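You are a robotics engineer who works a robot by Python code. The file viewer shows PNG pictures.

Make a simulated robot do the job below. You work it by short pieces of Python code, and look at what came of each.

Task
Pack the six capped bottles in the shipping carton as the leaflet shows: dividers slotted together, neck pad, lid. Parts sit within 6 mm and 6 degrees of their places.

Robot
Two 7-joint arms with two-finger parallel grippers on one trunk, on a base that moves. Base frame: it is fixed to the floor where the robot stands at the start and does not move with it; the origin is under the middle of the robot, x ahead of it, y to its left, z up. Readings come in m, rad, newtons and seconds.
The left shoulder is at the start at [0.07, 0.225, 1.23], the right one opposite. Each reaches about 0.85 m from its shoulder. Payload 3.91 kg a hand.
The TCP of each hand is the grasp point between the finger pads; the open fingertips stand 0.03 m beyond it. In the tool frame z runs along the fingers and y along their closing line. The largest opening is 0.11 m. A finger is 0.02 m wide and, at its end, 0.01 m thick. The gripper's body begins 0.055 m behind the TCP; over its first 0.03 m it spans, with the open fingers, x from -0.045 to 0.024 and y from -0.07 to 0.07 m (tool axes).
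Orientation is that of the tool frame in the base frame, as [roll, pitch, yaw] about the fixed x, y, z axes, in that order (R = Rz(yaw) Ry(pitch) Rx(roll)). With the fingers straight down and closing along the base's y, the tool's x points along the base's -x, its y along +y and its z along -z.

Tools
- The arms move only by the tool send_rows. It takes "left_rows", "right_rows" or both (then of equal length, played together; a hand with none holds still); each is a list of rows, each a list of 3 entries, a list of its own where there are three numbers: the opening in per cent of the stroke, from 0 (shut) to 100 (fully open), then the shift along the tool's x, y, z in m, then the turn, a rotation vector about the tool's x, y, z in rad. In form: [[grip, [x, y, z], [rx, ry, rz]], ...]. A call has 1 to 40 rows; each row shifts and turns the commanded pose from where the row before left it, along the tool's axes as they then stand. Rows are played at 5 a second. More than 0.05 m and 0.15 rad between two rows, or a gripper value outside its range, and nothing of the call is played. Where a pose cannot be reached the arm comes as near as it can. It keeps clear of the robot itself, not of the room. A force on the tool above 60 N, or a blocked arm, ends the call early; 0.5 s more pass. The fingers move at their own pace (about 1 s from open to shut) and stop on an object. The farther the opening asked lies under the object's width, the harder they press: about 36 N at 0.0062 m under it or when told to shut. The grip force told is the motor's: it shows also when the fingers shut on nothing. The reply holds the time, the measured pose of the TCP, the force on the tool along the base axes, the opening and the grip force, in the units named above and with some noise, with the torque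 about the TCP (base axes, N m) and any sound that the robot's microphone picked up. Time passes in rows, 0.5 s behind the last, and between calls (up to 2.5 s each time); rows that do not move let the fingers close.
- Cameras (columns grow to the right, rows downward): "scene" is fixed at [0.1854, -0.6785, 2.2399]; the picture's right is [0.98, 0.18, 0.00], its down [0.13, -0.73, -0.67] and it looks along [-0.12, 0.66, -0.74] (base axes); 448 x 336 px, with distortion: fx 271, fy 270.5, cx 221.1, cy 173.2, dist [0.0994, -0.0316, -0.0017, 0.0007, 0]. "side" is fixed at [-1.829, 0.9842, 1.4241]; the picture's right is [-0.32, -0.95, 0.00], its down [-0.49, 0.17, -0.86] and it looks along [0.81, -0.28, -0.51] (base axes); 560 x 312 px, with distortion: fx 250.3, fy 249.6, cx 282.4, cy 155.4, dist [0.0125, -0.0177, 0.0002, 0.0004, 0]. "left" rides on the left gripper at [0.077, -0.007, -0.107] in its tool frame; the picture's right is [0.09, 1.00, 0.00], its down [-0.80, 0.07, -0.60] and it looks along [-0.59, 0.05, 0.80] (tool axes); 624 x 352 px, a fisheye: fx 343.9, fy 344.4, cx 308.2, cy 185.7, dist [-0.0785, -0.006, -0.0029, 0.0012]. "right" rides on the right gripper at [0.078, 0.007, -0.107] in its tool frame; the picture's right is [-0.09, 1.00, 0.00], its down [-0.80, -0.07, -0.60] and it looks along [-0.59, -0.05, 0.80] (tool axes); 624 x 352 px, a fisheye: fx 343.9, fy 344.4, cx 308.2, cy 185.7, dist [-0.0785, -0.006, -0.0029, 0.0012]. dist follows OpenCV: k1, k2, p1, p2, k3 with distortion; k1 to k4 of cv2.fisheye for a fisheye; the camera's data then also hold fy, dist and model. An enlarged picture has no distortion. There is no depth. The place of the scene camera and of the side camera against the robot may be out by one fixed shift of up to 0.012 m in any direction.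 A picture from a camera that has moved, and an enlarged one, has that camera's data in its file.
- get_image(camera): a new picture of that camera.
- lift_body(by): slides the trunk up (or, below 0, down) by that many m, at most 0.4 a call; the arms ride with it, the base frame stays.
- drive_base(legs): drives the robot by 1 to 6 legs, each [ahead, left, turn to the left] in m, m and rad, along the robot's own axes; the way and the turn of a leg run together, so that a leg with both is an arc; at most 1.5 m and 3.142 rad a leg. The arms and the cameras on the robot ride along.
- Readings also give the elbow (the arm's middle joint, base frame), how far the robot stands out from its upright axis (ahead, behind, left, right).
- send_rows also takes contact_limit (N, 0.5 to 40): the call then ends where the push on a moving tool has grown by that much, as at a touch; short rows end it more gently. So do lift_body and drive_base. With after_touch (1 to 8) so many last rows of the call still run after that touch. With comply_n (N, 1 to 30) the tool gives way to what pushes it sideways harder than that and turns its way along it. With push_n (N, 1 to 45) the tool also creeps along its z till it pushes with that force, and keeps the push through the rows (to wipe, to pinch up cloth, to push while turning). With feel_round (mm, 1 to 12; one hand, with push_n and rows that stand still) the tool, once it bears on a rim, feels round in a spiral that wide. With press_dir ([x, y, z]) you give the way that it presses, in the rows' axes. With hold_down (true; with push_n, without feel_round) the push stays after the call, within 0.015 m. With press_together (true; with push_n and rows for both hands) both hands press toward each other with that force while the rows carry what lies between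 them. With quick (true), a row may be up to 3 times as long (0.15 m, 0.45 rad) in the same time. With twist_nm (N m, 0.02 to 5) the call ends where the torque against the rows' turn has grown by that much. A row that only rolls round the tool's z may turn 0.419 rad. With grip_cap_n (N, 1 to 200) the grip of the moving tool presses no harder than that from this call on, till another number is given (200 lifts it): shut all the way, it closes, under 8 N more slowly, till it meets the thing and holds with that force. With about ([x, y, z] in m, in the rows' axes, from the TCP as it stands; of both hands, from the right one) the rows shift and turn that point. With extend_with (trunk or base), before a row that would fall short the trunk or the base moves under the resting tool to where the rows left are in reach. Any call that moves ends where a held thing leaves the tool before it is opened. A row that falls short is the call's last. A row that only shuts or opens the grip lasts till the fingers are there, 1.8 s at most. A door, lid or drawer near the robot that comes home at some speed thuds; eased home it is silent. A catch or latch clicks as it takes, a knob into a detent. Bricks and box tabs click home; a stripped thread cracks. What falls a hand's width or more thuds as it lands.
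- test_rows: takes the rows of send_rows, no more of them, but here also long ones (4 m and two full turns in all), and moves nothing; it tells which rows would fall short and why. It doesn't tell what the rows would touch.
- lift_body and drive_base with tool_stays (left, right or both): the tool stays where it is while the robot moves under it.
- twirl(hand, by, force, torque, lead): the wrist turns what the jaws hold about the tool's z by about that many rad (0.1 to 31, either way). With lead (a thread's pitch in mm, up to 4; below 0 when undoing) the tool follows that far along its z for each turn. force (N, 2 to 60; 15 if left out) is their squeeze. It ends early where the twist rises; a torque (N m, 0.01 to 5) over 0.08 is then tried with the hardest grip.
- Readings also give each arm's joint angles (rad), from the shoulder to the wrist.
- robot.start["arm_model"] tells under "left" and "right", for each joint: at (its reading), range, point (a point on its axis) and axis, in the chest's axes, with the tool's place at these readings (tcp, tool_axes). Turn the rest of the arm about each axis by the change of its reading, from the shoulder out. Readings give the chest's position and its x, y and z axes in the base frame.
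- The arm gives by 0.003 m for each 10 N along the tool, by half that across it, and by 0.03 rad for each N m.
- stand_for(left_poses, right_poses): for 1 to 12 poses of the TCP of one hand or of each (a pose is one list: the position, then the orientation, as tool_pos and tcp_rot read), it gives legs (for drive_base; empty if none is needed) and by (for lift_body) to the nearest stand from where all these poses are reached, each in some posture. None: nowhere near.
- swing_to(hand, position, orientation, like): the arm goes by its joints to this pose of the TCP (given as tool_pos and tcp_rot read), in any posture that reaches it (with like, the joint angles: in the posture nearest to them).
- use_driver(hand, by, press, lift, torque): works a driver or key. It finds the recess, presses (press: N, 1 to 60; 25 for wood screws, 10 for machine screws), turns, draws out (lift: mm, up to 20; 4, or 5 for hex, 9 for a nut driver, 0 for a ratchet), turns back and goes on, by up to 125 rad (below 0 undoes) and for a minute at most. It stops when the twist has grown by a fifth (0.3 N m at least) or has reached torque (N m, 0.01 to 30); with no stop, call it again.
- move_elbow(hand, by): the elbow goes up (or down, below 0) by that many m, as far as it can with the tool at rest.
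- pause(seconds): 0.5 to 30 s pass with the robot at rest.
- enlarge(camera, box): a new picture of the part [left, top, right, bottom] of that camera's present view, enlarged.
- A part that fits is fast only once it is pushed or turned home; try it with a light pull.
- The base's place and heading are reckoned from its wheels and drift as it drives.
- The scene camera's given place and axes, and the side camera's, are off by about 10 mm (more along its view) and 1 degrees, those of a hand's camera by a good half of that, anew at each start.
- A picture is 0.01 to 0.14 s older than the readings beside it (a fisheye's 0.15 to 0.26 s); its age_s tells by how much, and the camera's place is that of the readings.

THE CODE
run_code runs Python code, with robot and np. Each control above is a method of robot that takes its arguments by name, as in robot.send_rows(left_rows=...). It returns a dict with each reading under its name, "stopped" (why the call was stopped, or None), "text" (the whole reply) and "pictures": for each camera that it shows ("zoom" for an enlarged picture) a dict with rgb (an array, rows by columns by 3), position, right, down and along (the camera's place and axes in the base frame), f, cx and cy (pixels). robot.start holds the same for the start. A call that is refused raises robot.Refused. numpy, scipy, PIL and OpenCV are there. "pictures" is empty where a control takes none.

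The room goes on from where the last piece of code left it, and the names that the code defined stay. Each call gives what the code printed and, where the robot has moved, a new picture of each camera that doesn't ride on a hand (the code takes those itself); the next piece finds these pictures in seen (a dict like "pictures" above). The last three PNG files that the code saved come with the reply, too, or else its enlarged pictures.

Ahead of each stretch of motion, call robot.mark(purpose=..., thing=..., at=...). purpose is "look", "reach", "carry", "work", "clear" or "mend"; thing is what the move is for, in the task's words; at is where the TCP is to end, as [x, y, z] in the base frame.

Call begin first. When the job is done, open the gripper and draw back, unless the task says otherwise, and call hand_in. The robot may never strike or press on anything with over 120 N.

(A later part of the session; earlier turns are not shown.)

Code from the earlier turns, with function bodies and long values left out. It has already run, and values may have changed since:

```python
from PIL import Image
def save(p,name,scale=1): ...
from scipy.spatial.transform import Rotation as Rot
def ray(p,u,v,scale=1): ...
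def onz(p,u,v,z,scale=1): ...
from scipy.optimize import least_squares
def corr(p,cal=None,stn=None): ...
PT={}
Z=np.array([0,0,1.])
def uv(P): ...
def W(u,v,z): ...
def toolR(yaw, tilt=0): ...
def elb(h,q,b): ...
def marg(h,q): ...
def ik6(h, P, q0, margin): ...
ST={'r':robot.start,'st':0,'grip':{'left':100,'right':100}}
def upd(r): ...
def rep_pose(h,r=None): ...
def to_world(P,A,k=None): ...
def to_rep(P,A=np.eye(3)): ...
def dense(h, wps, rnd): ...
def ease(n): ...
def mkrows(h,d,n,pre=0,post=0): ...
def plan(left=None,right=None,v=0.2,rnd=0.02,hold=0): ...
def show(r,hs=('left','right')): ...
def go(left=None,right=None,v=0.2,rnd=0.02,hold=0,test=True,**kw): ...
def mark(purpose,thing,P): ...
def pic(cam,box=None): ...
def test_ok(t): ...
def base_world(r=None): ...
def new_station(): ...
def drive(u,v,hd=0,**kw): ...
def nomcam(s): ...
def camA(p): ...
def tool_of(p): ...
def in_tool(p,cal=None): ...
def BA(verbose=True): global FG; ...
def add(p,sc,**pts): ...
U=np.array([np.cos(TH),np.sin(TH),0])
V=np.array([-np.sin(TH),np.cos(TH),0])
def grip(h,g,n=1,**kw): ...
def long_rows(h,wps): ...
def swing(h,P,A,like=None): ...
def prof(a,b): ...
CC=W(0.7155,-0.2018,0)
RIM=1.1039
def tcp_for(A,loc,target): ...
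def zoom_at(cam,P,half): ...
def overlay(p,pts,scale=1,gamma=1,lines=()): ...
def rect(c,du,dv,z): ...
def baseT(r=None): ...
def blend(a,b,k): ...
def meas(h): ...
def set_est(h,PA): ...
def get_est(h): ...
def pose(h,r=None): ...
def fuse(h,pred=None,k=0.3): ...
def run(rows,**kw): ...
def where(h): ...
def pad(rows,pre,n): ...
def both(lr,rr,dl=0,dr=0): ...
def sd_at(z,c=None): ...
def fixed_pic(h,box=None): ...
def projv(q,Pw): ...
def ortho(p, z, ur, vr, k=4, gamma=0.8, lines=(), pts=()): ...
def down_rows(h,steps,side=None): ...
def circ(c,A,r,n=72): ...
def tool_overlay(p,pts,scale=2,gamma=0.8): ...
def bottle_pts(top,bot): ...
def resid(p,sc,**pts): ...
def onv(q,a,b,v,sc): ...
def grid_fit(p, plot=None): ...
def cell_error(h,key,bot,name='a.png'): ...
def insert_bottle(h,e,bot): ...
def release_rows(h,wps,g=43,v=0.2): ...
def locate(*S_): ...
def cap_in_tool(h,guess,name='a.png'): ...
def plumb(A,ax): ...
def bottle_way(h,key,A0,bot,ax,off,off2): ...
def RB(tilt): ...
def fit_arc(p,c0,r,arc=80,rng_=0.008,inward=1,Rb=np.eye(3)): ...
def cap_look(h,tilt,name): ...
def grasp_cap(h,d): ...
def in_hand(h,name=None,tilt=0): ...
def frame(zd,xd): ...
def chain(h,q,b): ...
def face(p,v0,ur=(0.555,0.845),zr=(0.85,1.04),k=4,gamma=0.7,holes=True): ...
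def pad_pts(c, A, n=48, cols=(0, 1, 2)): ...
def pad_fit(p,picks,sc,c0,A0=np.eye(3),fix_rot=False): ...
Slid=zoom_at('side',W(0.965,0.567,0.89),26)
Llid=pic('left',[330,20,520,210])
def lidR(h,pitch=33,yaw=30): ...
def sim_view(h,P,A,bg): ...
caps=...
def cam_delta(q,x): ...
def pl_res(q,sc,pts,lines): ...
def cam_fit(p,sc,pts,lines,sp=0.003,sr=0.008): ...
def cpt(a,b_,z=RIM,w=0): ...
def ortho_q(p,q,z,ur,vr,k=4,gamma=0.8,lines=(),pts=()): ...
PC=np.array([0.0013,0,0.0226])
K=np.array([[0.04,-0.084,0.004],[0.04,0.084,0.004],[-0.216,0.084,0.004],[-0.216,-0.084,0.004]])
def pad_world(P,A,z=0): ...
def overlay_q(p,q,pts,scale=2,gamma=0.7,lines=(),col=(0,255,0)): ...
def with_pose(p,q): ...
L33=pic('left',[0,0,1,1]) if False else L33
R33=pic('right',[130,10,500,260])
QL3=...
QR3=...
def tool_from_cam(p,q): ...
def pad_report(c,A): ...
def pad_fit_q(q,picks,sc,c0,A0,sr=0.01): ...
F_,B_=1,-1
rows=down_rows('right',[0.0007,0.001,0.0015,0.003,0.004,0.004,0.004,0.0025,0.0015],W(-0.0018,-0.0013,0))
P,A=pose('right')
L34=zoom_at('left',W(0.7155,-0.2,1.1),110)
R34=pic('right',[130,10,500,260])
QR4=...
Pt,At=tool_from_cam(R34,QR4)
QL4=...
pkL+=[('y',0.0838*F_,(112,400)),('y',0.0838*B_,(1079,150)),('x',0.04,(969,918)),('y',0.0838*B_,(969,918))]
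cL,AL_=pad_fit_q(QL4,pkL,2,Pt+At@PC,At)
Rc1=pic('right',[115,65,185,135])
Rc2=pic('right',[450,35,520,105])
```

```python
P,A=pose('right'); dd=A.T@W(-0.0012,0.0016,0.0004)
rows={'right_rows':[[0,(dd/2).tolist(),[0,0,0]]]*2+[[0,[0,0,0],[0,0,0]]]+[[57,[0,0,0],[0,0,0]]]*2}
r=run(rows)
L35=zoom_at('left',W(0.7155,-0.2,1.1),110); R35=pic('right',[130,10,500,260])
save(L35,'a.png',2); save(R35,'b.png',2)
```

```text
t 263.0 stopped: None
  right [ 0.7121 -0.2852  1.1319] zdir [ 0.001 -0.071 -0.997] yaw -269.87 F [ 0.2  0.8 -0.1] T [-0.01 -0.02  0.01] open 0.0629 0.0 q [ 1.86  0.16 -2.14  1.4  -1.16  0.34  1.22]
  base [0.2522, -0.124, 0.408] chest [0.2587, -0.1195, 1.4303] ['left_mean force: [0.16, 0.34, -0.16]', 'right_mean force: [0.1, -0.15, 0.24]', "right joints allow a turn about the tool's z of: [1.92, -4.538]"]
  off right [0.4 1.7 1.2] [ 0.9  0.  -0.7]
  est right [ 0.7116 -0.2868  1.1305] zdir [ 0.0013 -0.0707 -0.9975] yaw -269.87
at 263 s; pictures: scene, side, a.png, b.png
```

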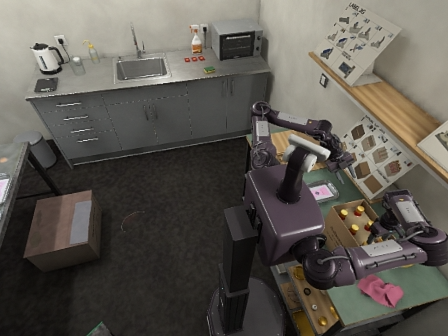

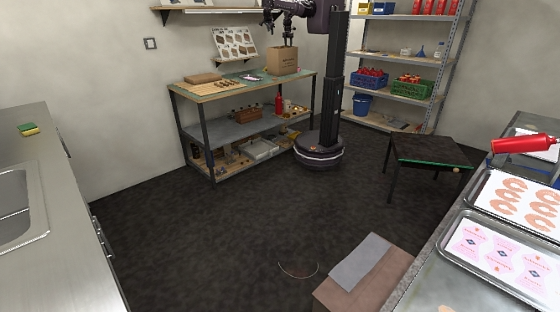

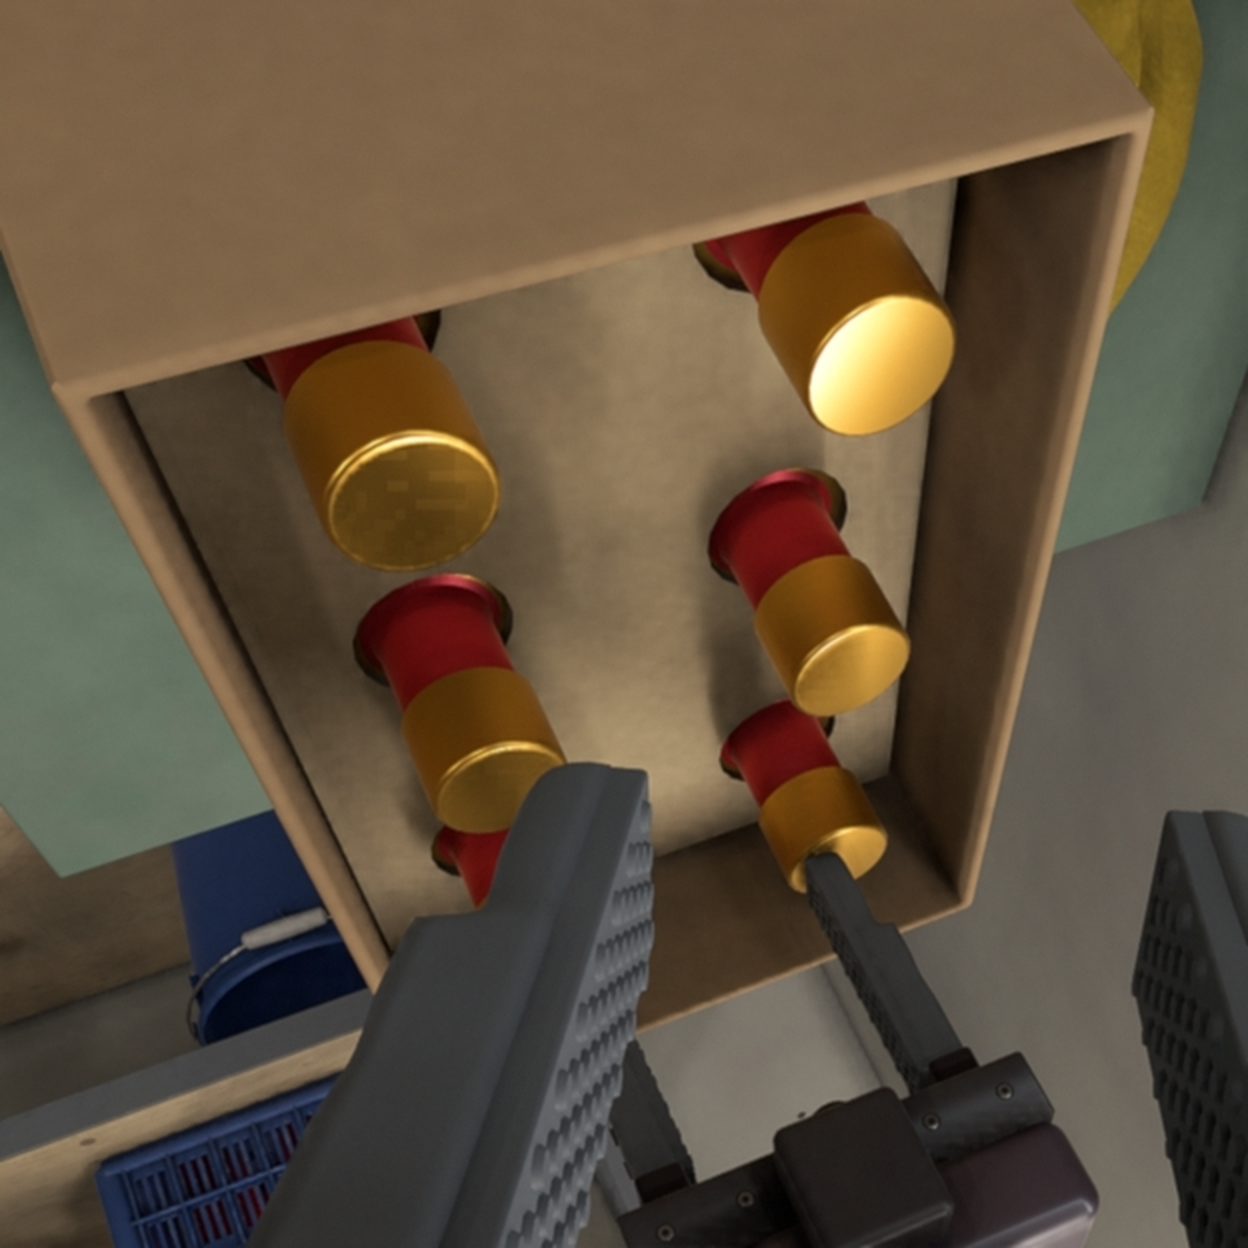

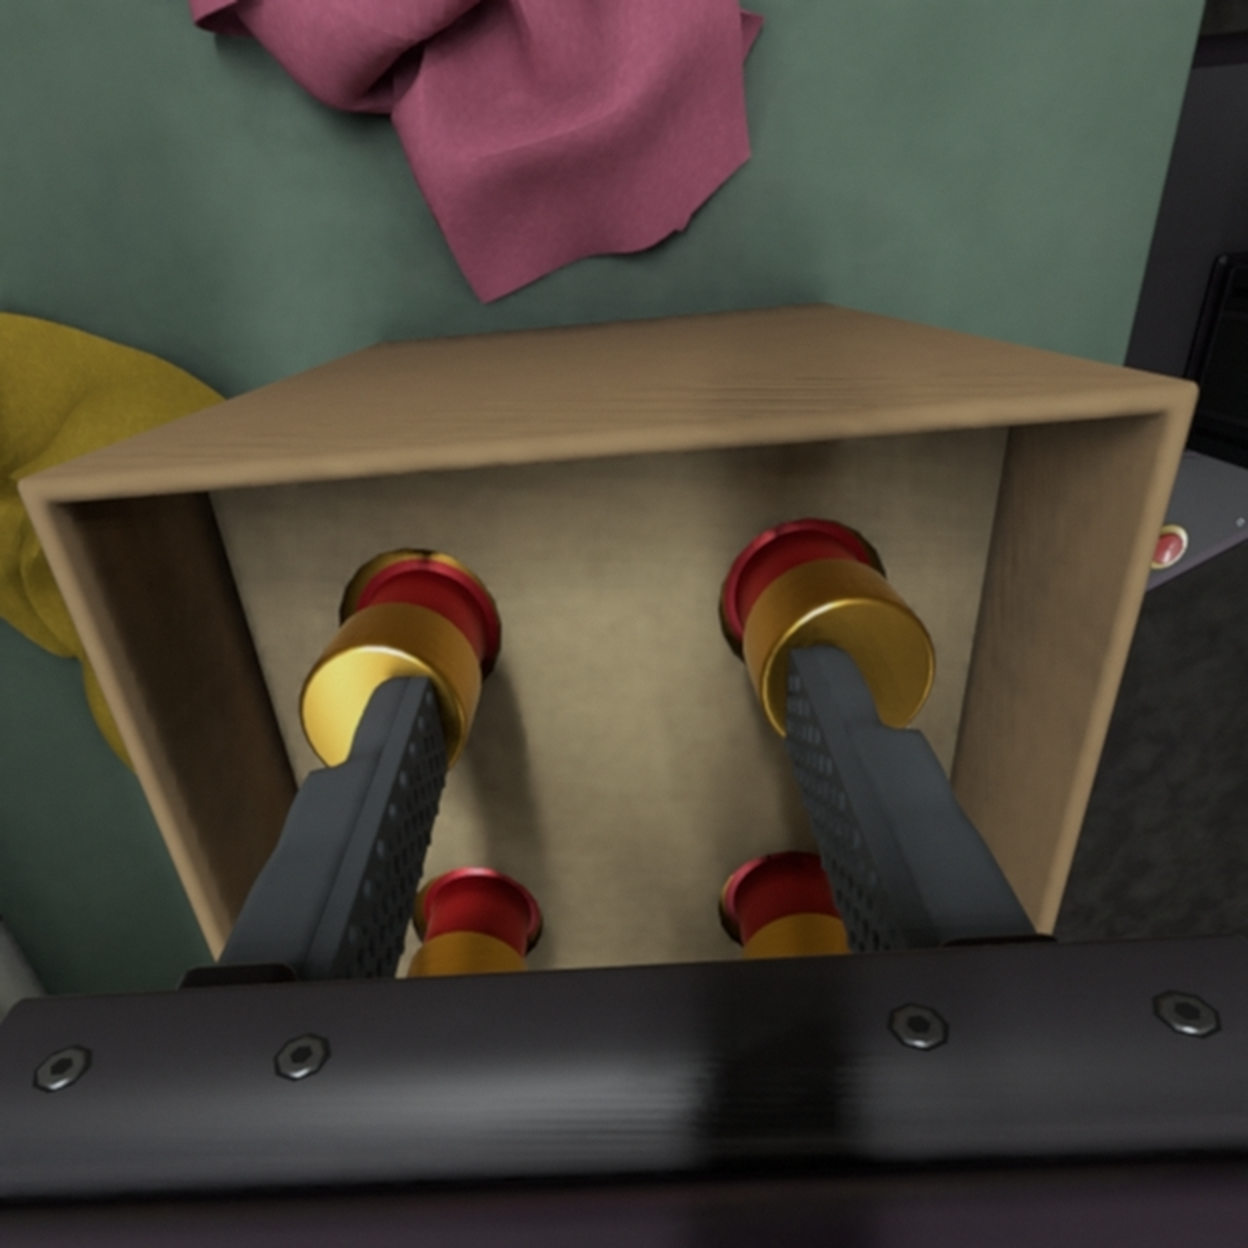

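```python
pkL=[('hole',(1,F_),a) for a in ((353,645),(450,574),(513,620),(385,684))]+[('hole',(1,B_),a) for a in ((708,545),(805,468),(846,500),(735,582))]+[('hole',(0,B_),a) for a in ((720,760),(738,779),(833,725))]+[('hole',(2,B_),a) for a in ((694,248),(740,291))]+[('hole',(2,F_),a) for a in ((440,320),(245,363))]+[('hole',(0,F_),(431,850))]
cP,AP_=pad_fit_q(QL4,pkL,2,W(0.7155,-0.2896,1.05),toolR(90),sr=0.1); pad_report(cP,AP_)
LC=W(0.967,0.5675,0)
Sl2=zoom_at('scene',W(0.965,0.5,0.9),35)
lidl=rect(LC,0.0958,0.14,0.898)+rect(LC,0.0958,0.14,0.856)
shl=[(W(0.895,0.396,z),W(1.09,0.396,z)) for z in (1.017,0.999)]+[(W(0.895,0.396,z),W(0.895,-0.054,z)) for z in (1.017,0.999)]
Image.fromarray(overlay(Sl2,[],2.5,0.6,lidl+shl)).save('a.png')
Image.fromarray(overlay(Slid,[],2.3,0.6,lidl+shl)).save('b.png')
Image.fromarray(overlay(Llid,[],1.5,0.7,lidl+shl)).save('c.png')
```

```text
res [ 0.  -0.1 -0.1 -0.1 -0.1 -0.1 -0.1 -0.1 -0.1  0.  -0.1 -0.1 -0.1 -0.1  0.  -0.   0.   0.  -0. ]
  near holes [ 0.7147 -0.288   1.0515] far holes [ 0.7151 -0.1121  1.0523] y axis [-1.      0.0025  0.0078]
at 263 s; pictures: a.png, b.png, c.png
```

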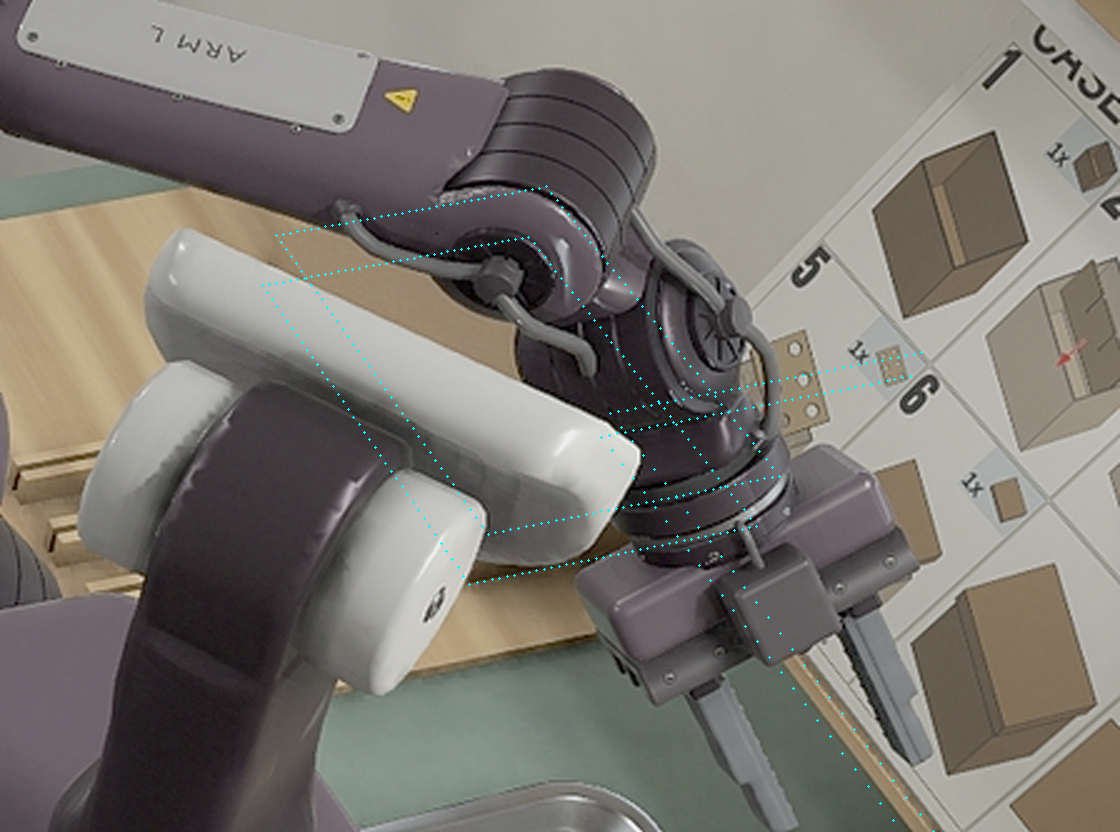

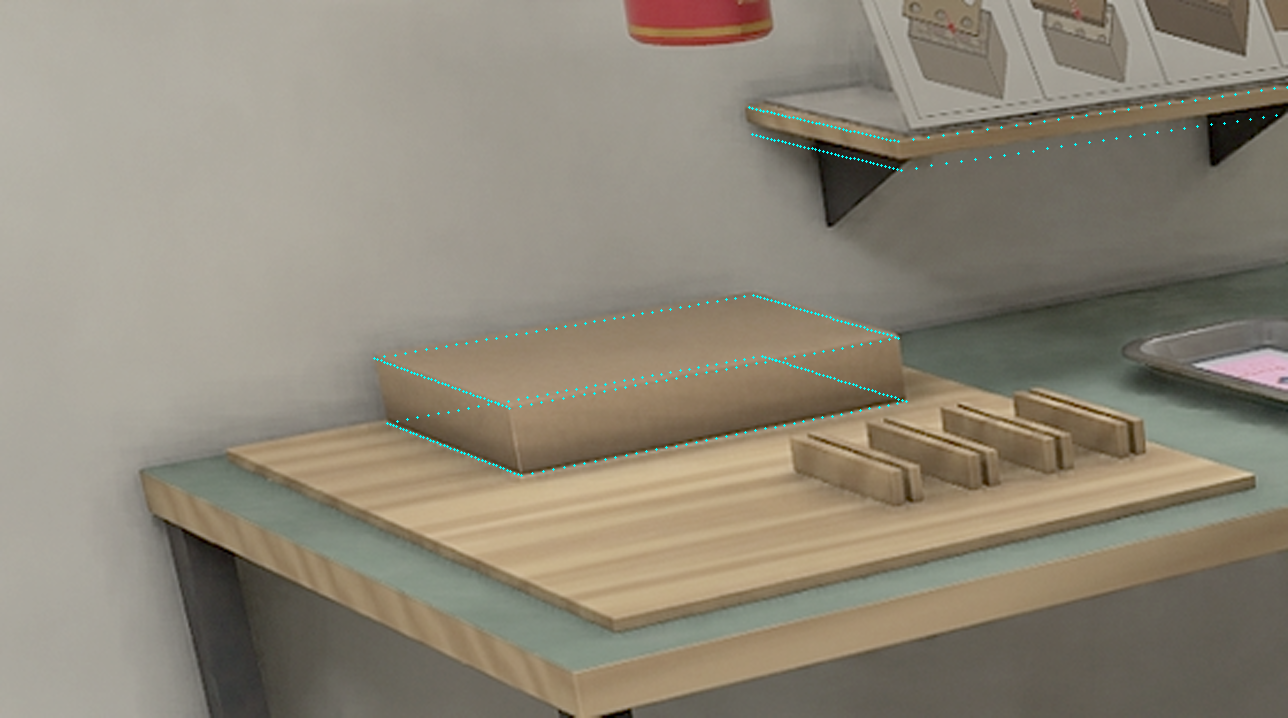

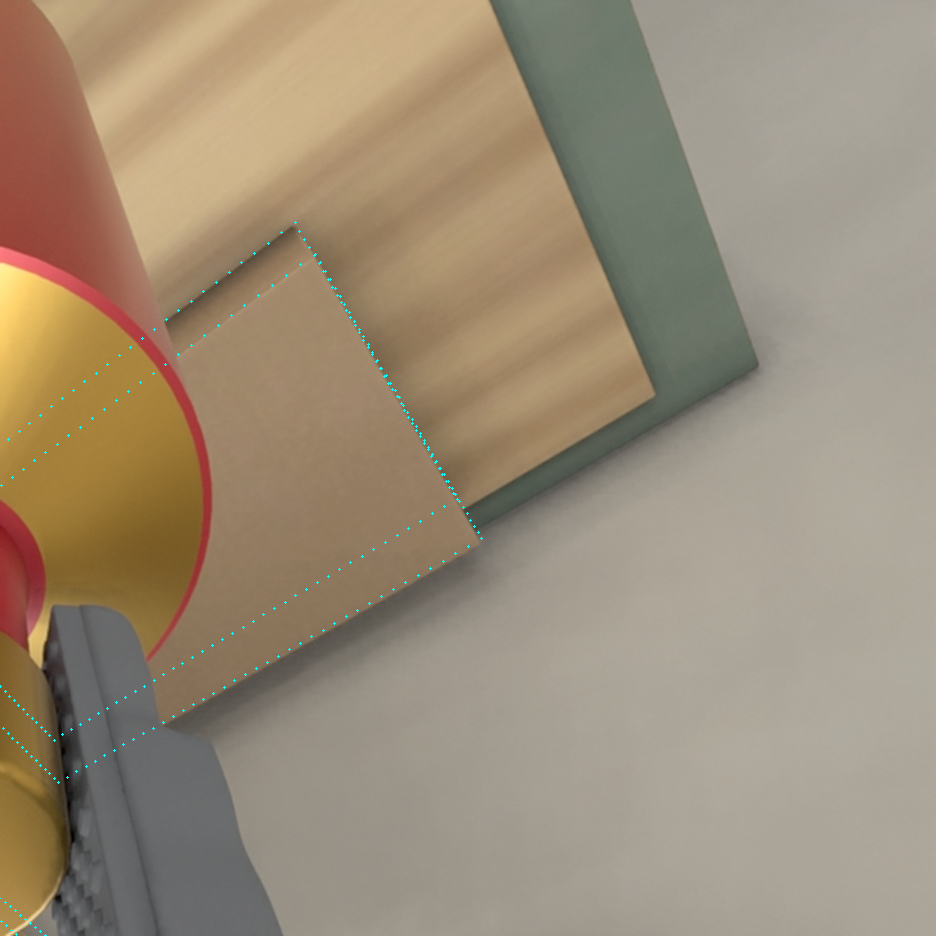

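```python
def box_lines(P,A,xr,yr,zr):
    C=[np.array([x,y,z]) for x in xr for y in yr for z in zr]; L=[]
    for i in range(8):
        for j in range(i+1,8):
            if (C[i]!=C[j]).sum()==1: L.append((P+A@C[i],P+A@C[j]))
    return L
def hand_lines(P,A,w=0.057):
    return box_lines(P,A,(-0.045,0.024),(-w,w),(-0.055,-0.10))+box_lines(P,A,(0.06,0.1),(-0.018,0.018),(-0.10,-0.14))
Pl,Al=pose('left'); Sg=zoom_at('scene',Pl-Al[:,2]*0.07,28)
Image.fromarray(overlay(Sg,[],2.5,0.6,hand_lines(Pl,Al))).save('a.png')
Pr,Ar=pose('right'); Lg=zoom_at('left',Pr-Ar[:,2]*0.05,60)
Image.fromarray(overlay(Lg,[],1.6,0.6,hand_lines(Pr,Ar))).save('b.png')
Dg=zoom_at('side',Pl-Al[:,2]*0.07,20); Image.fromarray(overlay(Dg,[],2,0.6,hand_lines(Pl,Al))).save('c.png')
```

```text
at 263 s; pictures: a.png, b.png, c.png
```

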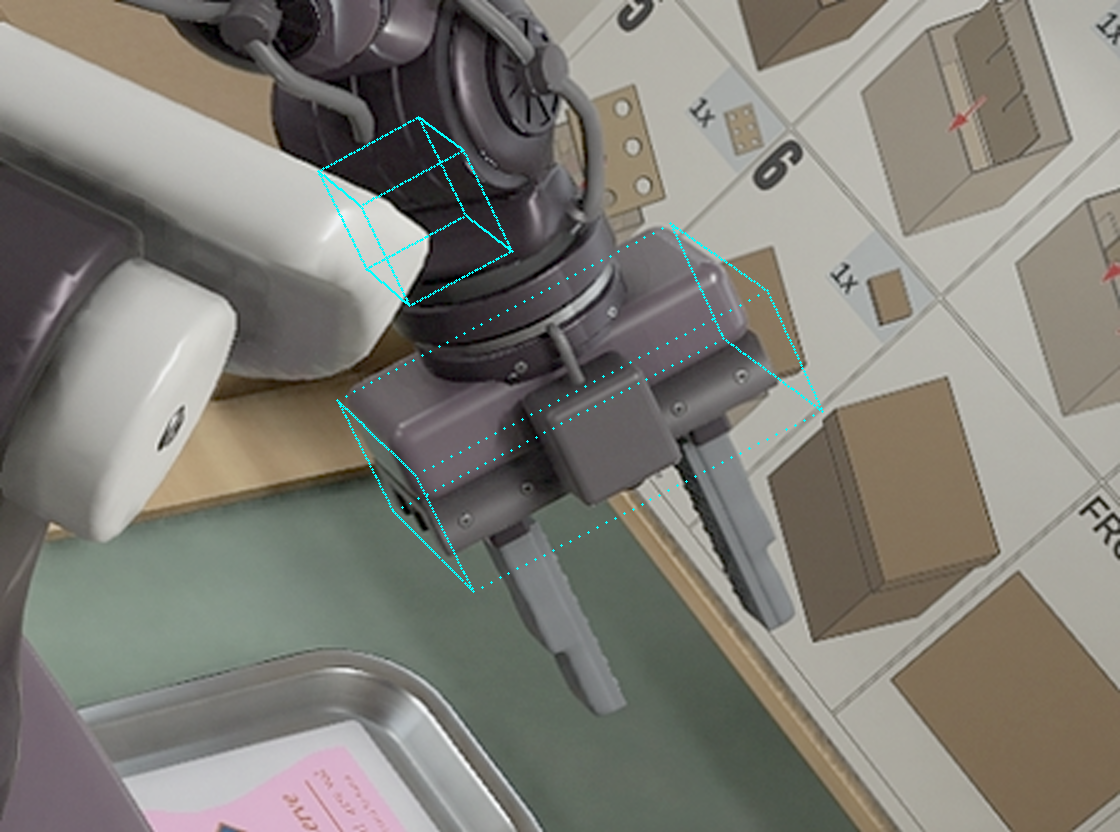

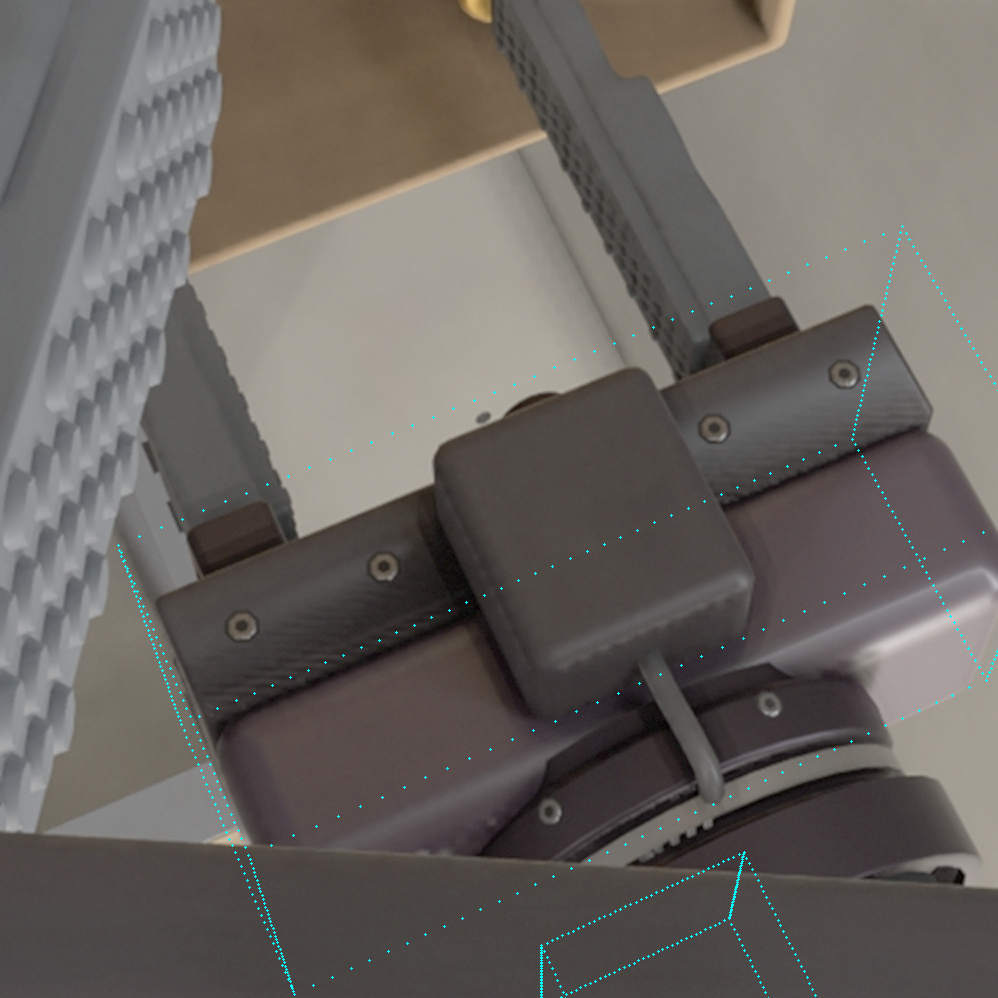

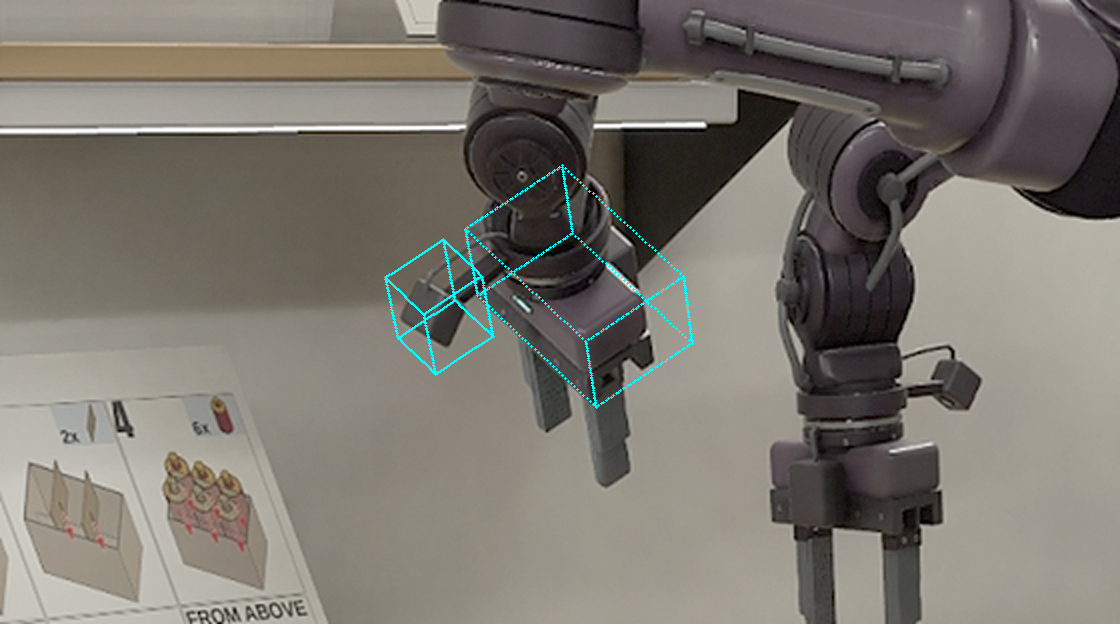

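```python
def box_pts(xr,yr,zr,n=7):
    g=np.array(np.meshgrid(np.linspace(*xr,n),np.linspace(*yr,n),np.linspace(*zr,n))).reshape(3,-1).T; return g
def hand_cloud(op=0.01):
    t=np.linspace(0,6.283,16)
    wr=np.vstack([np.c_[0.046*np.cos(t),0.046*np.sin(t),0*t+z] for z in np.linspace(-0.125,-0.235,6)]+[np.c_[0.038*np.cos(t),0.038*np.sin(t),0*t-0.10]])
    return {'body':np.vstack([box_pts((-0.024,0.024),(-0.058,0.058),(-0.055,-0.10),13),box_pts((-0.045,-0.024),(-0.017,0.017),(-0.057,-0.092))]),'cam':box_pts((0.065,0.10),(-0.015,0.025),(-0.10,-0.135)),'wrist':wr,
            'fing':np.vstack([box_pts((-0.01,0.01),(-op/2-0.01,op/2+0.01),(0.03,0.008)),box_pts((-0.01,0.01),(-op/2-0.02,op/2+0.02),(0.008,-0.055))])}
OB={'shelf':((0.893,1.09),(-0.055,0.397),(1.005,1.02)),'bracket':((0.96,1.09),(0.30,0.34),(0.94,1.01)),'board':((0.55,1.068),(0.374,0.814),(0.84,0.857)),'table':((0.49,1.09),(-0.52,0.86),(0.8,0.848)),'tray':((0.612,0.86),(0.10,0.272),(0.84,0.87)),
    'rack':((0.635,0.765),(0.39,0.585),(0.85,0.878)),'lid':((0.871,1.063),(0.4275,0.7075),(0.856,0.898)),'carton':((0.626,0.805),(-0.3353,-0.0683),(0.848,1.104))}
def uvs(X): return np.c_[X@U,X@V,X[:,2]]
def dist_box(X,B):
    B=np.array(B); d=np.maximum(np.maximum(B[:,0]-X,X-B[:,1]),0); return np.linalg.norm(d,axis=1).min()
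def clear(P,A,op=0.01,lim=0.04,obs=None):
    out={}
    for n,c in hand_cloud(op).items():
        X=uvs(P+c@A.T)
        for k,B in (obs or OB).items():
            d=dist_box(X,B)
            if d<lim: out[n+'-'+k]=round(d*1000)
    return out
TIPC=np.array([-0.0098,0,0.0295])
for pitch,yaw,z in ((31,25,0.884),(33,25,0.881),(35,25,0.881),(33,20,0.881),(33,30,0.881)):
    A_=lidR('right',pitch,yaw); print(pitch,yaw,z,clear(tcp_for(A_,TIPC,W(0.962,0.4275,z)),A_),clear(tcp_for(A_,TIPC,W(0.962,0.41,z)),A_).get('body-shelf'))
AG={h:lidR(h,33,25) for h in ('left','right')}; SG={'left':1,'right':-1}
bu,bv,_=uv(base_world()[0]); print(bu,bv)
pre={h:tcp_for(AG[h],TIPC,W(0.78,bv+SG[h]*0.165,1.165)) for h in AG}
PR,AR=pose('right')
wr=[(PR+W(0,0,0.035),AR,50),(pre['right'],AG['right'],9)]; wl=[(pre['left'],AG['left'],9)]
s_,Ps,Qs,G_=dense('right',wr,0.012)
for i in range(0,len(s_),35): print(i,uv(Ps[i]).round(3),clear(Ps[i],Rot.from_quat(Qs[i]).as_matrix(),G_[i]*0.0011,0.05))
rows=plan(left=wl,right=wr,v=0.2,rnd=0.012); print(len(rows['left_rows']),robot.test_rows(**rows)['text'])
```

```text
31 25 0.884 {'body-shelf': 10, 'body-bracket': 30, 'body-board': 12, 'body-table': 18, 'body-lid': 20, 'cam-tray': 40, 'wrist-shelf': 26, 'fing-board': 10, 'fing-table': 19, 'fing-lid': 0} 10
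33 25 0.881 {'body-shelf': 9, 'body-bracket': 28, 'body-board': 12, 'body-table': 18, 'body-lid': 20, 'cam-tray': 40, 'wrist-shelf': 23, 'fing-board': 7, 'fing-table': 16, 'fing-lid': 0} 9
35 25 0.881 {'body-shelf': 6, 'body-bracket': 26, 'body-board': 15, 'body-table': 21, 'body-lid': 23, 'wrist-shelf': 18, 'fing-board': 7, 'fing-table': 16, 'fing-lid': 0} 6
33 20 0.881 {'body-shelf': 8, 'body-bracket': 36, 'body-board': 13, 'body-table': 21, 'body-lid': 16, 'wrist-shelf': 25, 'fing-board': 7, 'fing-table': 16, 'fing-lid': 0} 8
33 30 0.881 {'body-shelf': 10, 'body-bracket': 21, 'body-board': 11, 'body-table': 15, 'body-lid': 23, 'cam-tray': 40, 'wrist-shelf': 21, 'fing-board': 6, 'fing-table': 15, 'fing-lid': 0} 10
0.1802487718319744 -0.2204761388677147
0 [ 0.712 -0.287  1.131] {'fing-carton': 0}
35 [ 0.712 -0.289  1.161] {'fing-carton': 26}
70 [ 0.717 -0.3    1.167] {'fing-carton': 29}
105 [ 0.722 -0.312  1.168] {'fing-carton': 28}
140 [ 0.727 -0.325  1.169] {'fing-carton': 27}
175 [ 0.733 -0.338  1.171] {'fing-carton': 28}
210 [ 0.738 -0.35   1.172] {'fing-carton': 31}
245 [ 0.743 -0.363  1.173] {'fing-carton': 35}
280 [ 0.748 -0.376  1.174] {'fing-carton': 43}
315 [ 0.754 -0.389  1.176] {}
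350 [ 0.759 -0.401  1.177] {}
12 every row is in reach
at 263 s; pictures: scene, side
```

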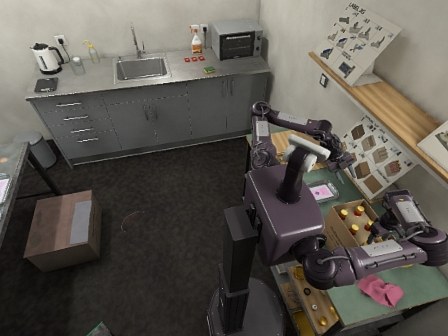

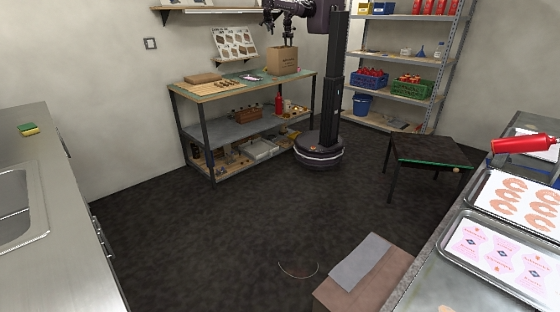

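```python
AG={h:lidR(h,32,27) for h in ('left','right')}
pre={h:tcp_for(AG[h],TIPC,W(0.775,bv+SG[h]*0.168,1.168)) for h in AG}
wr=[(PR+W(0,0,0.037),AR,50),(pre['right'],AG['right'],9)]; wl=[(pre['left'],AG['left'],9)]
mark('clear','neck pad',pre['right'])
r=go(left=wl,right=wr,v=0.18,rnd=0.012)
print({h:clear(*pose(h),lim=0.06) for h in AG})
# lowest point of the right hand, which passes over the carton
print({n:round(float((pose('right')[0]+c@pose('right')[1].T)[:,2].min()),3) for n,c in hand_cloud().items()})
Lc0=pic('left'); Rc0=pic('right'); Sc0=zoom_at('scene',W(0.7155,-0.2,1.08),45)
Image.fromarray(overlay(Lc0,[],2,0.7,rect(CC,0.0895,0.1335,RIM))).save('a.png'); Image.fromarray(overlay(Rc0,[],2,0.7,rect(CC,0.0895,0.1335,RIM))).save('b.png'); save(Sc0,'c.png',2)
```

```text
t 266.8 stopped: None
  left [ 0.755  -0.029   1.1813] zdir [ 0.753 -0.455 -0.475] yaw -90.46 F [ 0.4  0.1 -0.3] T [-0.02 -0.    0.04] open 0.0102 0.1 q [ 1.7   1.24 -2.16  2.01 -0.03 -0.25  0.23]
  right [ 0.7565 -0.4075  1.1789] zdir [ 0.759  0.451 -0.47 ] yaw 89.51 F [ 0.1  1.  -0.4] T [-0.02  0.01  0.02] open 0.011 0.0 q [ 1.71  1.18 -2.18  2.    0.   -0.27  0.25]
  base [0.2522, -0.124, 0.408] chest [0.2586, -0.1227, 1.427] ["left joints allow a turn about the tool's z of: [3.316, -2.793]", "right joints allow a turn about the tool's z of: [2.793, -3.316]"]
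  off left [-0.4  0.5  1.2] [ 2.1  2.3 -3.3]
  est left [ 0.7564 -0.0302  1.1799] zdir [ 0.7548 -0.4545 -0.473 ] yaw -90.11
  off right [-0.5  2.4 -1.2] [ 2.5 -2.3 -5.3]
  est right [ 0.7563 -0.4099  1.1792] zdir [ 0.7567  0.4531 -0.4713] yaw 89.84
{'left': {'fing-carton': 54}, 'right': {}}
{'body': 1.15, 'cam': 1.181, 'wrist': 1.193, 'fing': 1.15}
at 267 s; pictures: scene, side, a.png, b.png, c.png
```

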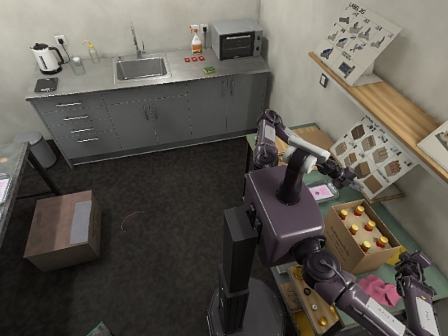

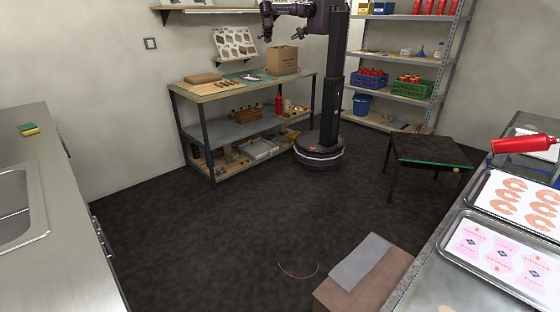

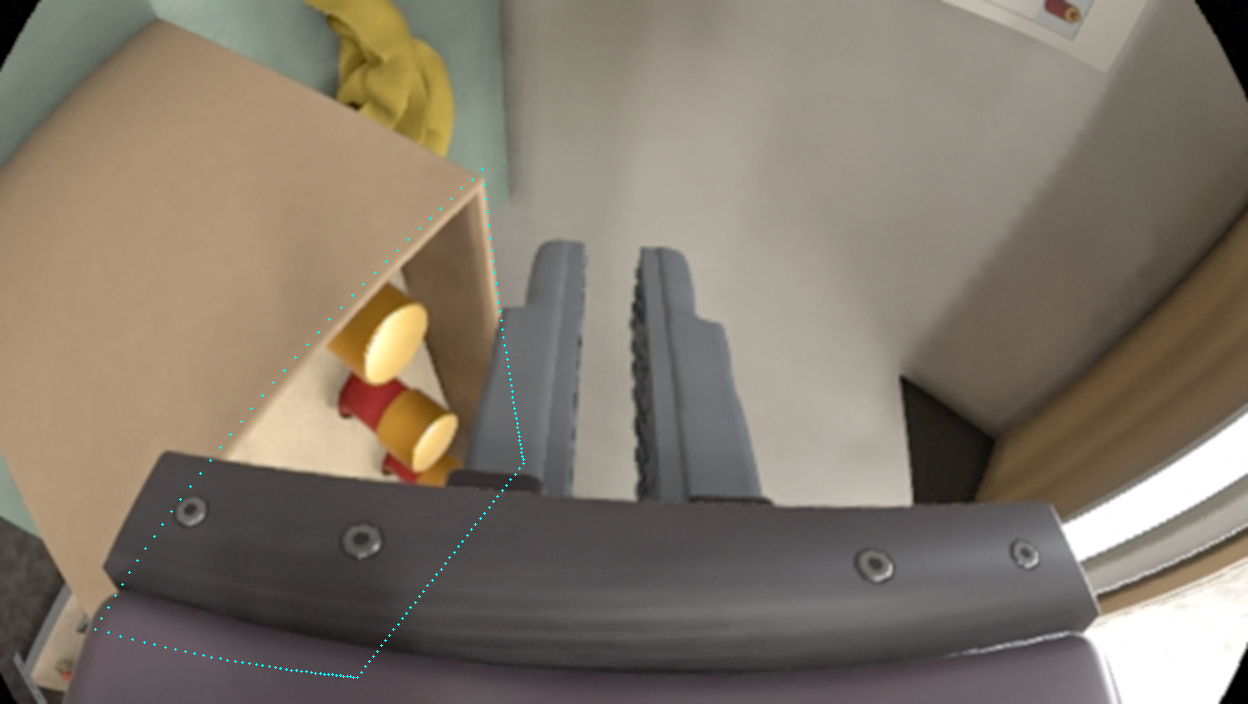

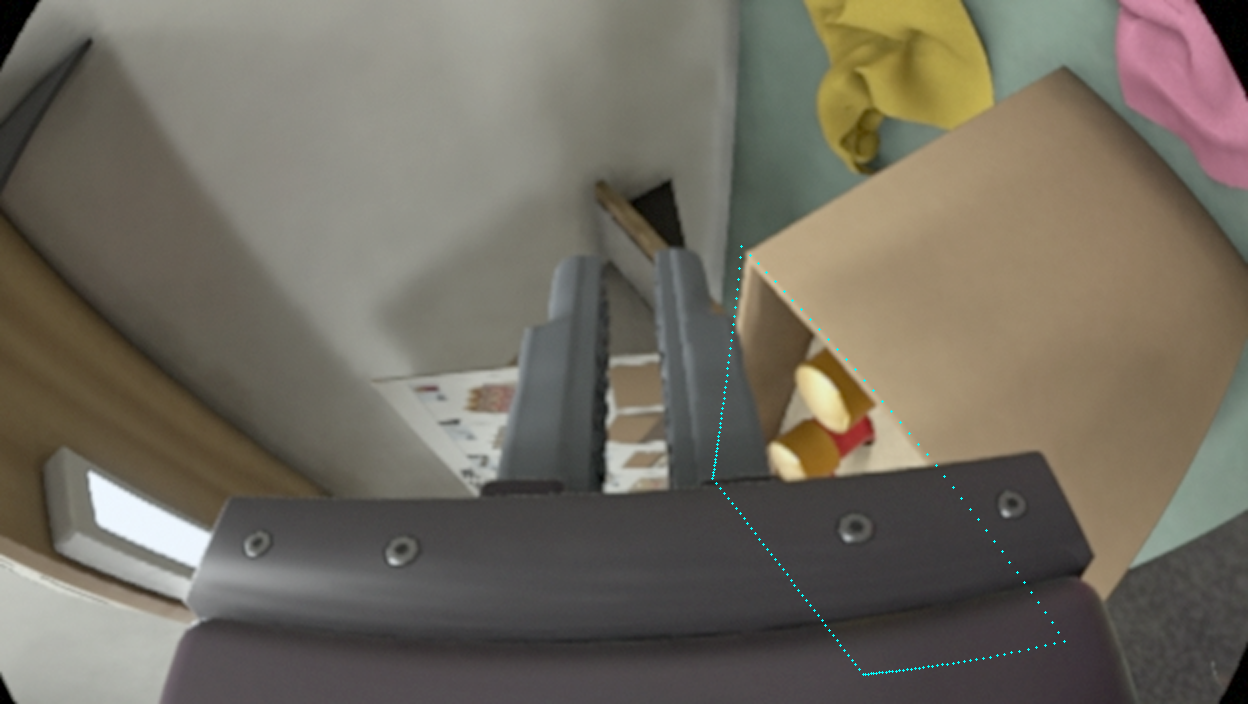

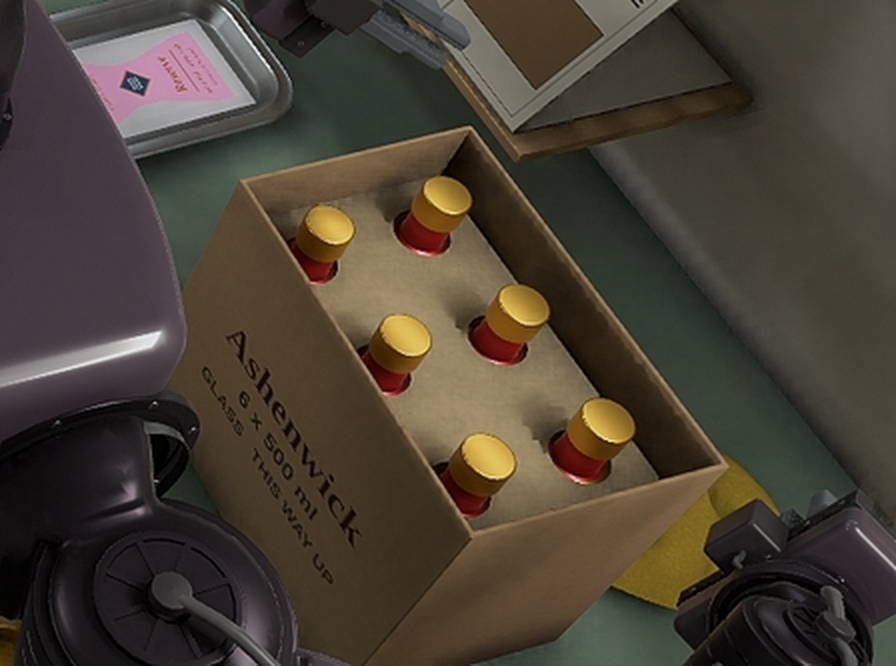

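```python
sc=pic('scene'); q=corr(sc)
print('counter front',[uv(onz(q,a,b_,0.9)).round(2).tolist() for a,b_ in ((268,71),(200,79))],'oven',uv(onz(q,262,30,1.2)).round(2))
print('elbows',[uv(to_world(np.array(ST['r'][h+'_elbow']),np.eye(3))[0]).round(2).tolist() for h in AG])
mark('reach','lid',W(0.958,0.4275,0.882))
r=drive(0.19,0.5675)
for h in ('left','right'): fuse(h,None,0.5); where(h)
r=upd(robot.lift_body(by=-0.15)); show(r)
for h in ('left','right'): set_est(h,meas(h)); fuse(h,None,0.33); where(h)
L36=pic('left'); R36=pic('right')
names=['board_FR','board_FL','board_BL','table_BL','lid_top_FR','lid_top_BL','lid_top_BR','lid_bot_FR','shelf_FL']
Image.fromarray(overlay(L36,[PT[n] for n in names],2,0.7,lidl)).save('a.png')
Image.fromarray(overlay(R36,[PT[n] for n in names],2,0.7,lidl)).save('b.png')
```

```text
counter front [[0.99, 1.66, 0.9], [0.31, 1.69, 0.9]] oven [0.96 1.87 1.2 ]
elbows [[0.37, 0.28, 1.43], [0.38, -0.72, 1.43]]
t 271.2 stopped: None
  left [0.7561 0.7699 1.1818] zdir [ 0.763 -0.438 -0.476] yaw -88.97 F [ 0.6  0.6 -0.4] T [-0.02 -0.   -0.01] open 0.0102 0.1 q [ 1.7   1.23 -2.16  2.01 -0.03 -0.25  0.23]
  right [0.7681 0.3895 1.1791] zdir [ 0.747  0.468 -0.472] yaw -268.85 F [0.2 0.4 0.7] T [-0.04 -0.02  0.  ] open 0.011 0.1 q [ 1.7   1.18 -2.18  2.    0.   -0.26  0.25]
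  base [-0.0628, 0.5956, 0.438] chest [-0.0558, 0.598, 1.4257] []
  base uv [0.1865 0.565  0.    ] 0.9985003900750027
  est left [0.7568 0.7712 1.1805] zdir [ 0.7657 -0.4348 -0.474 ] yaw -88.63
  est right [0.768  0.3914 1.1788] zdir [ 0.7452  0.472  -0.4711] yaw -268.66
t 273.7 stopped: None
  left [0.7564 0.7666 1.0318] zdir [ 0.763 -0.437 -0.476] yaw -89.14 F [-0.2 -0.2 -0.8] T [ 0.01 -0.    0.02] open 0.0102 0.1 q [ 1.69  1.24 -2.15  2.01 -0.03 -0.25  0.22]
  right [0.7671 0.3877 1.0286] zdir [ 0.748  0.471 -0.468] yaw -269.27 F [0.2 0.  0.2] T [0.02 0.   0.  ] open 0.011 0.1 q [ 1.7   1.18 -2.18  2.    0.   -0.27  0.25]
  base [-0.06, 0.593, 0.436] chest [-0.0556, 0.5947, 1.2785] []
  est left [0.7568 0.7664 1.031 ] zdir [ 0.7632 -0.4371 -0.4758] yaw -89.13
  est right [0.7667 0.3872 1.0288] zdir [ 0.7473  0.4706 -0.4692] yaw -269.16
at 274 s; pictures: scene, side, a.png, b.png
```

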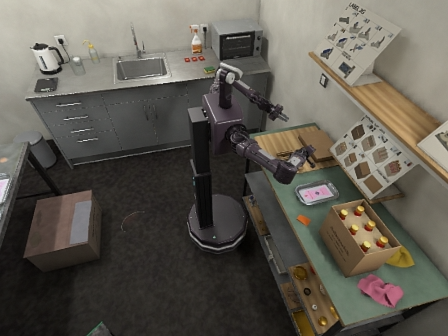

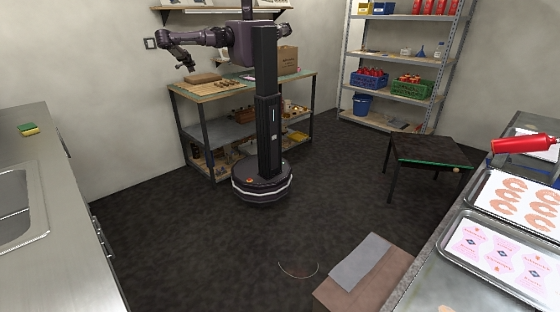

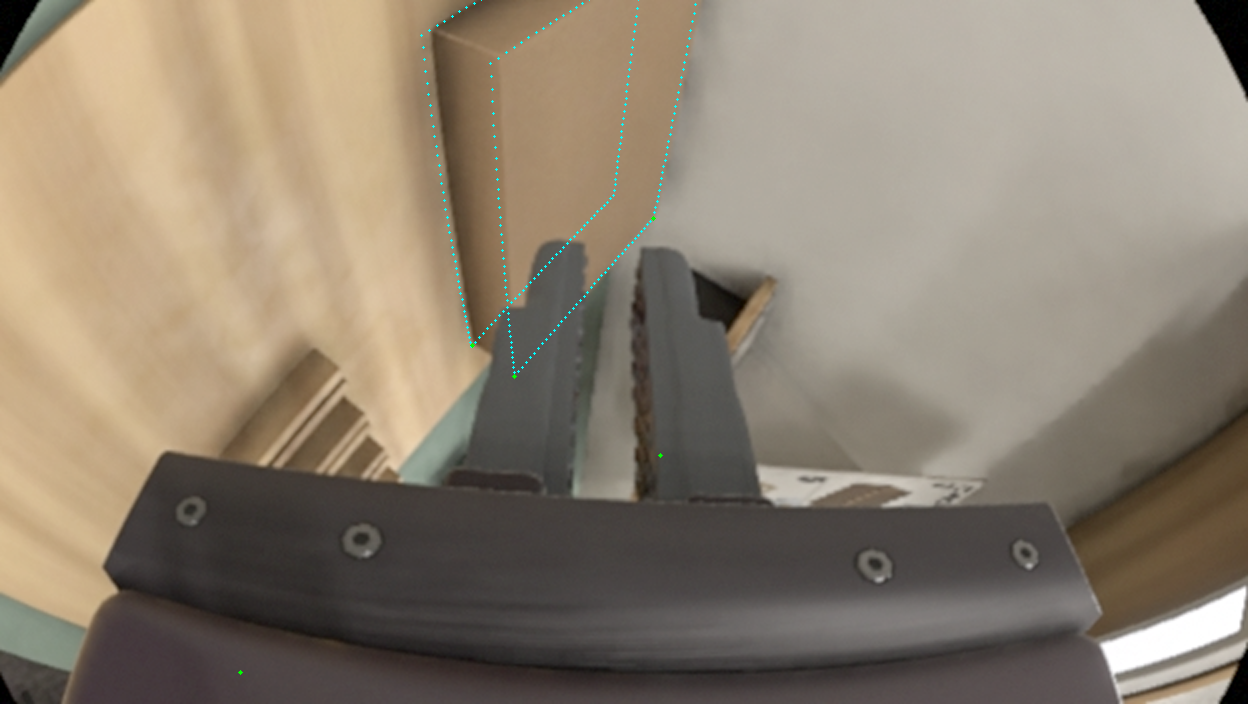

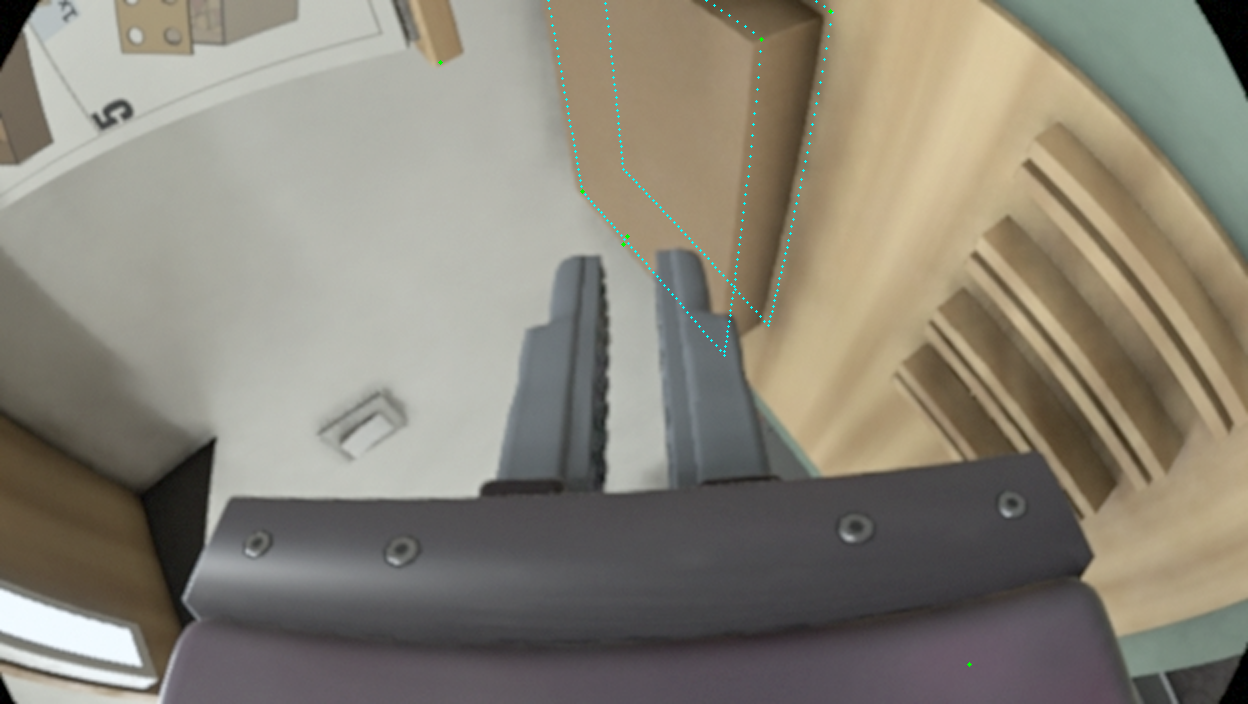

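```python
L36z=pic('left',[180,0,380,110]); R36z=pic('right',[190,0,450,90])
Image.fromarray(overlay(L36z,[PT[n] for n in names],2,0.7)).save('a.png')
Image.fromarray(overlay(R36z,[PT[n] for n in names],2,0.7)).save('b.png')
```

```text
at 274 s; pictures: a.png, b.png
```

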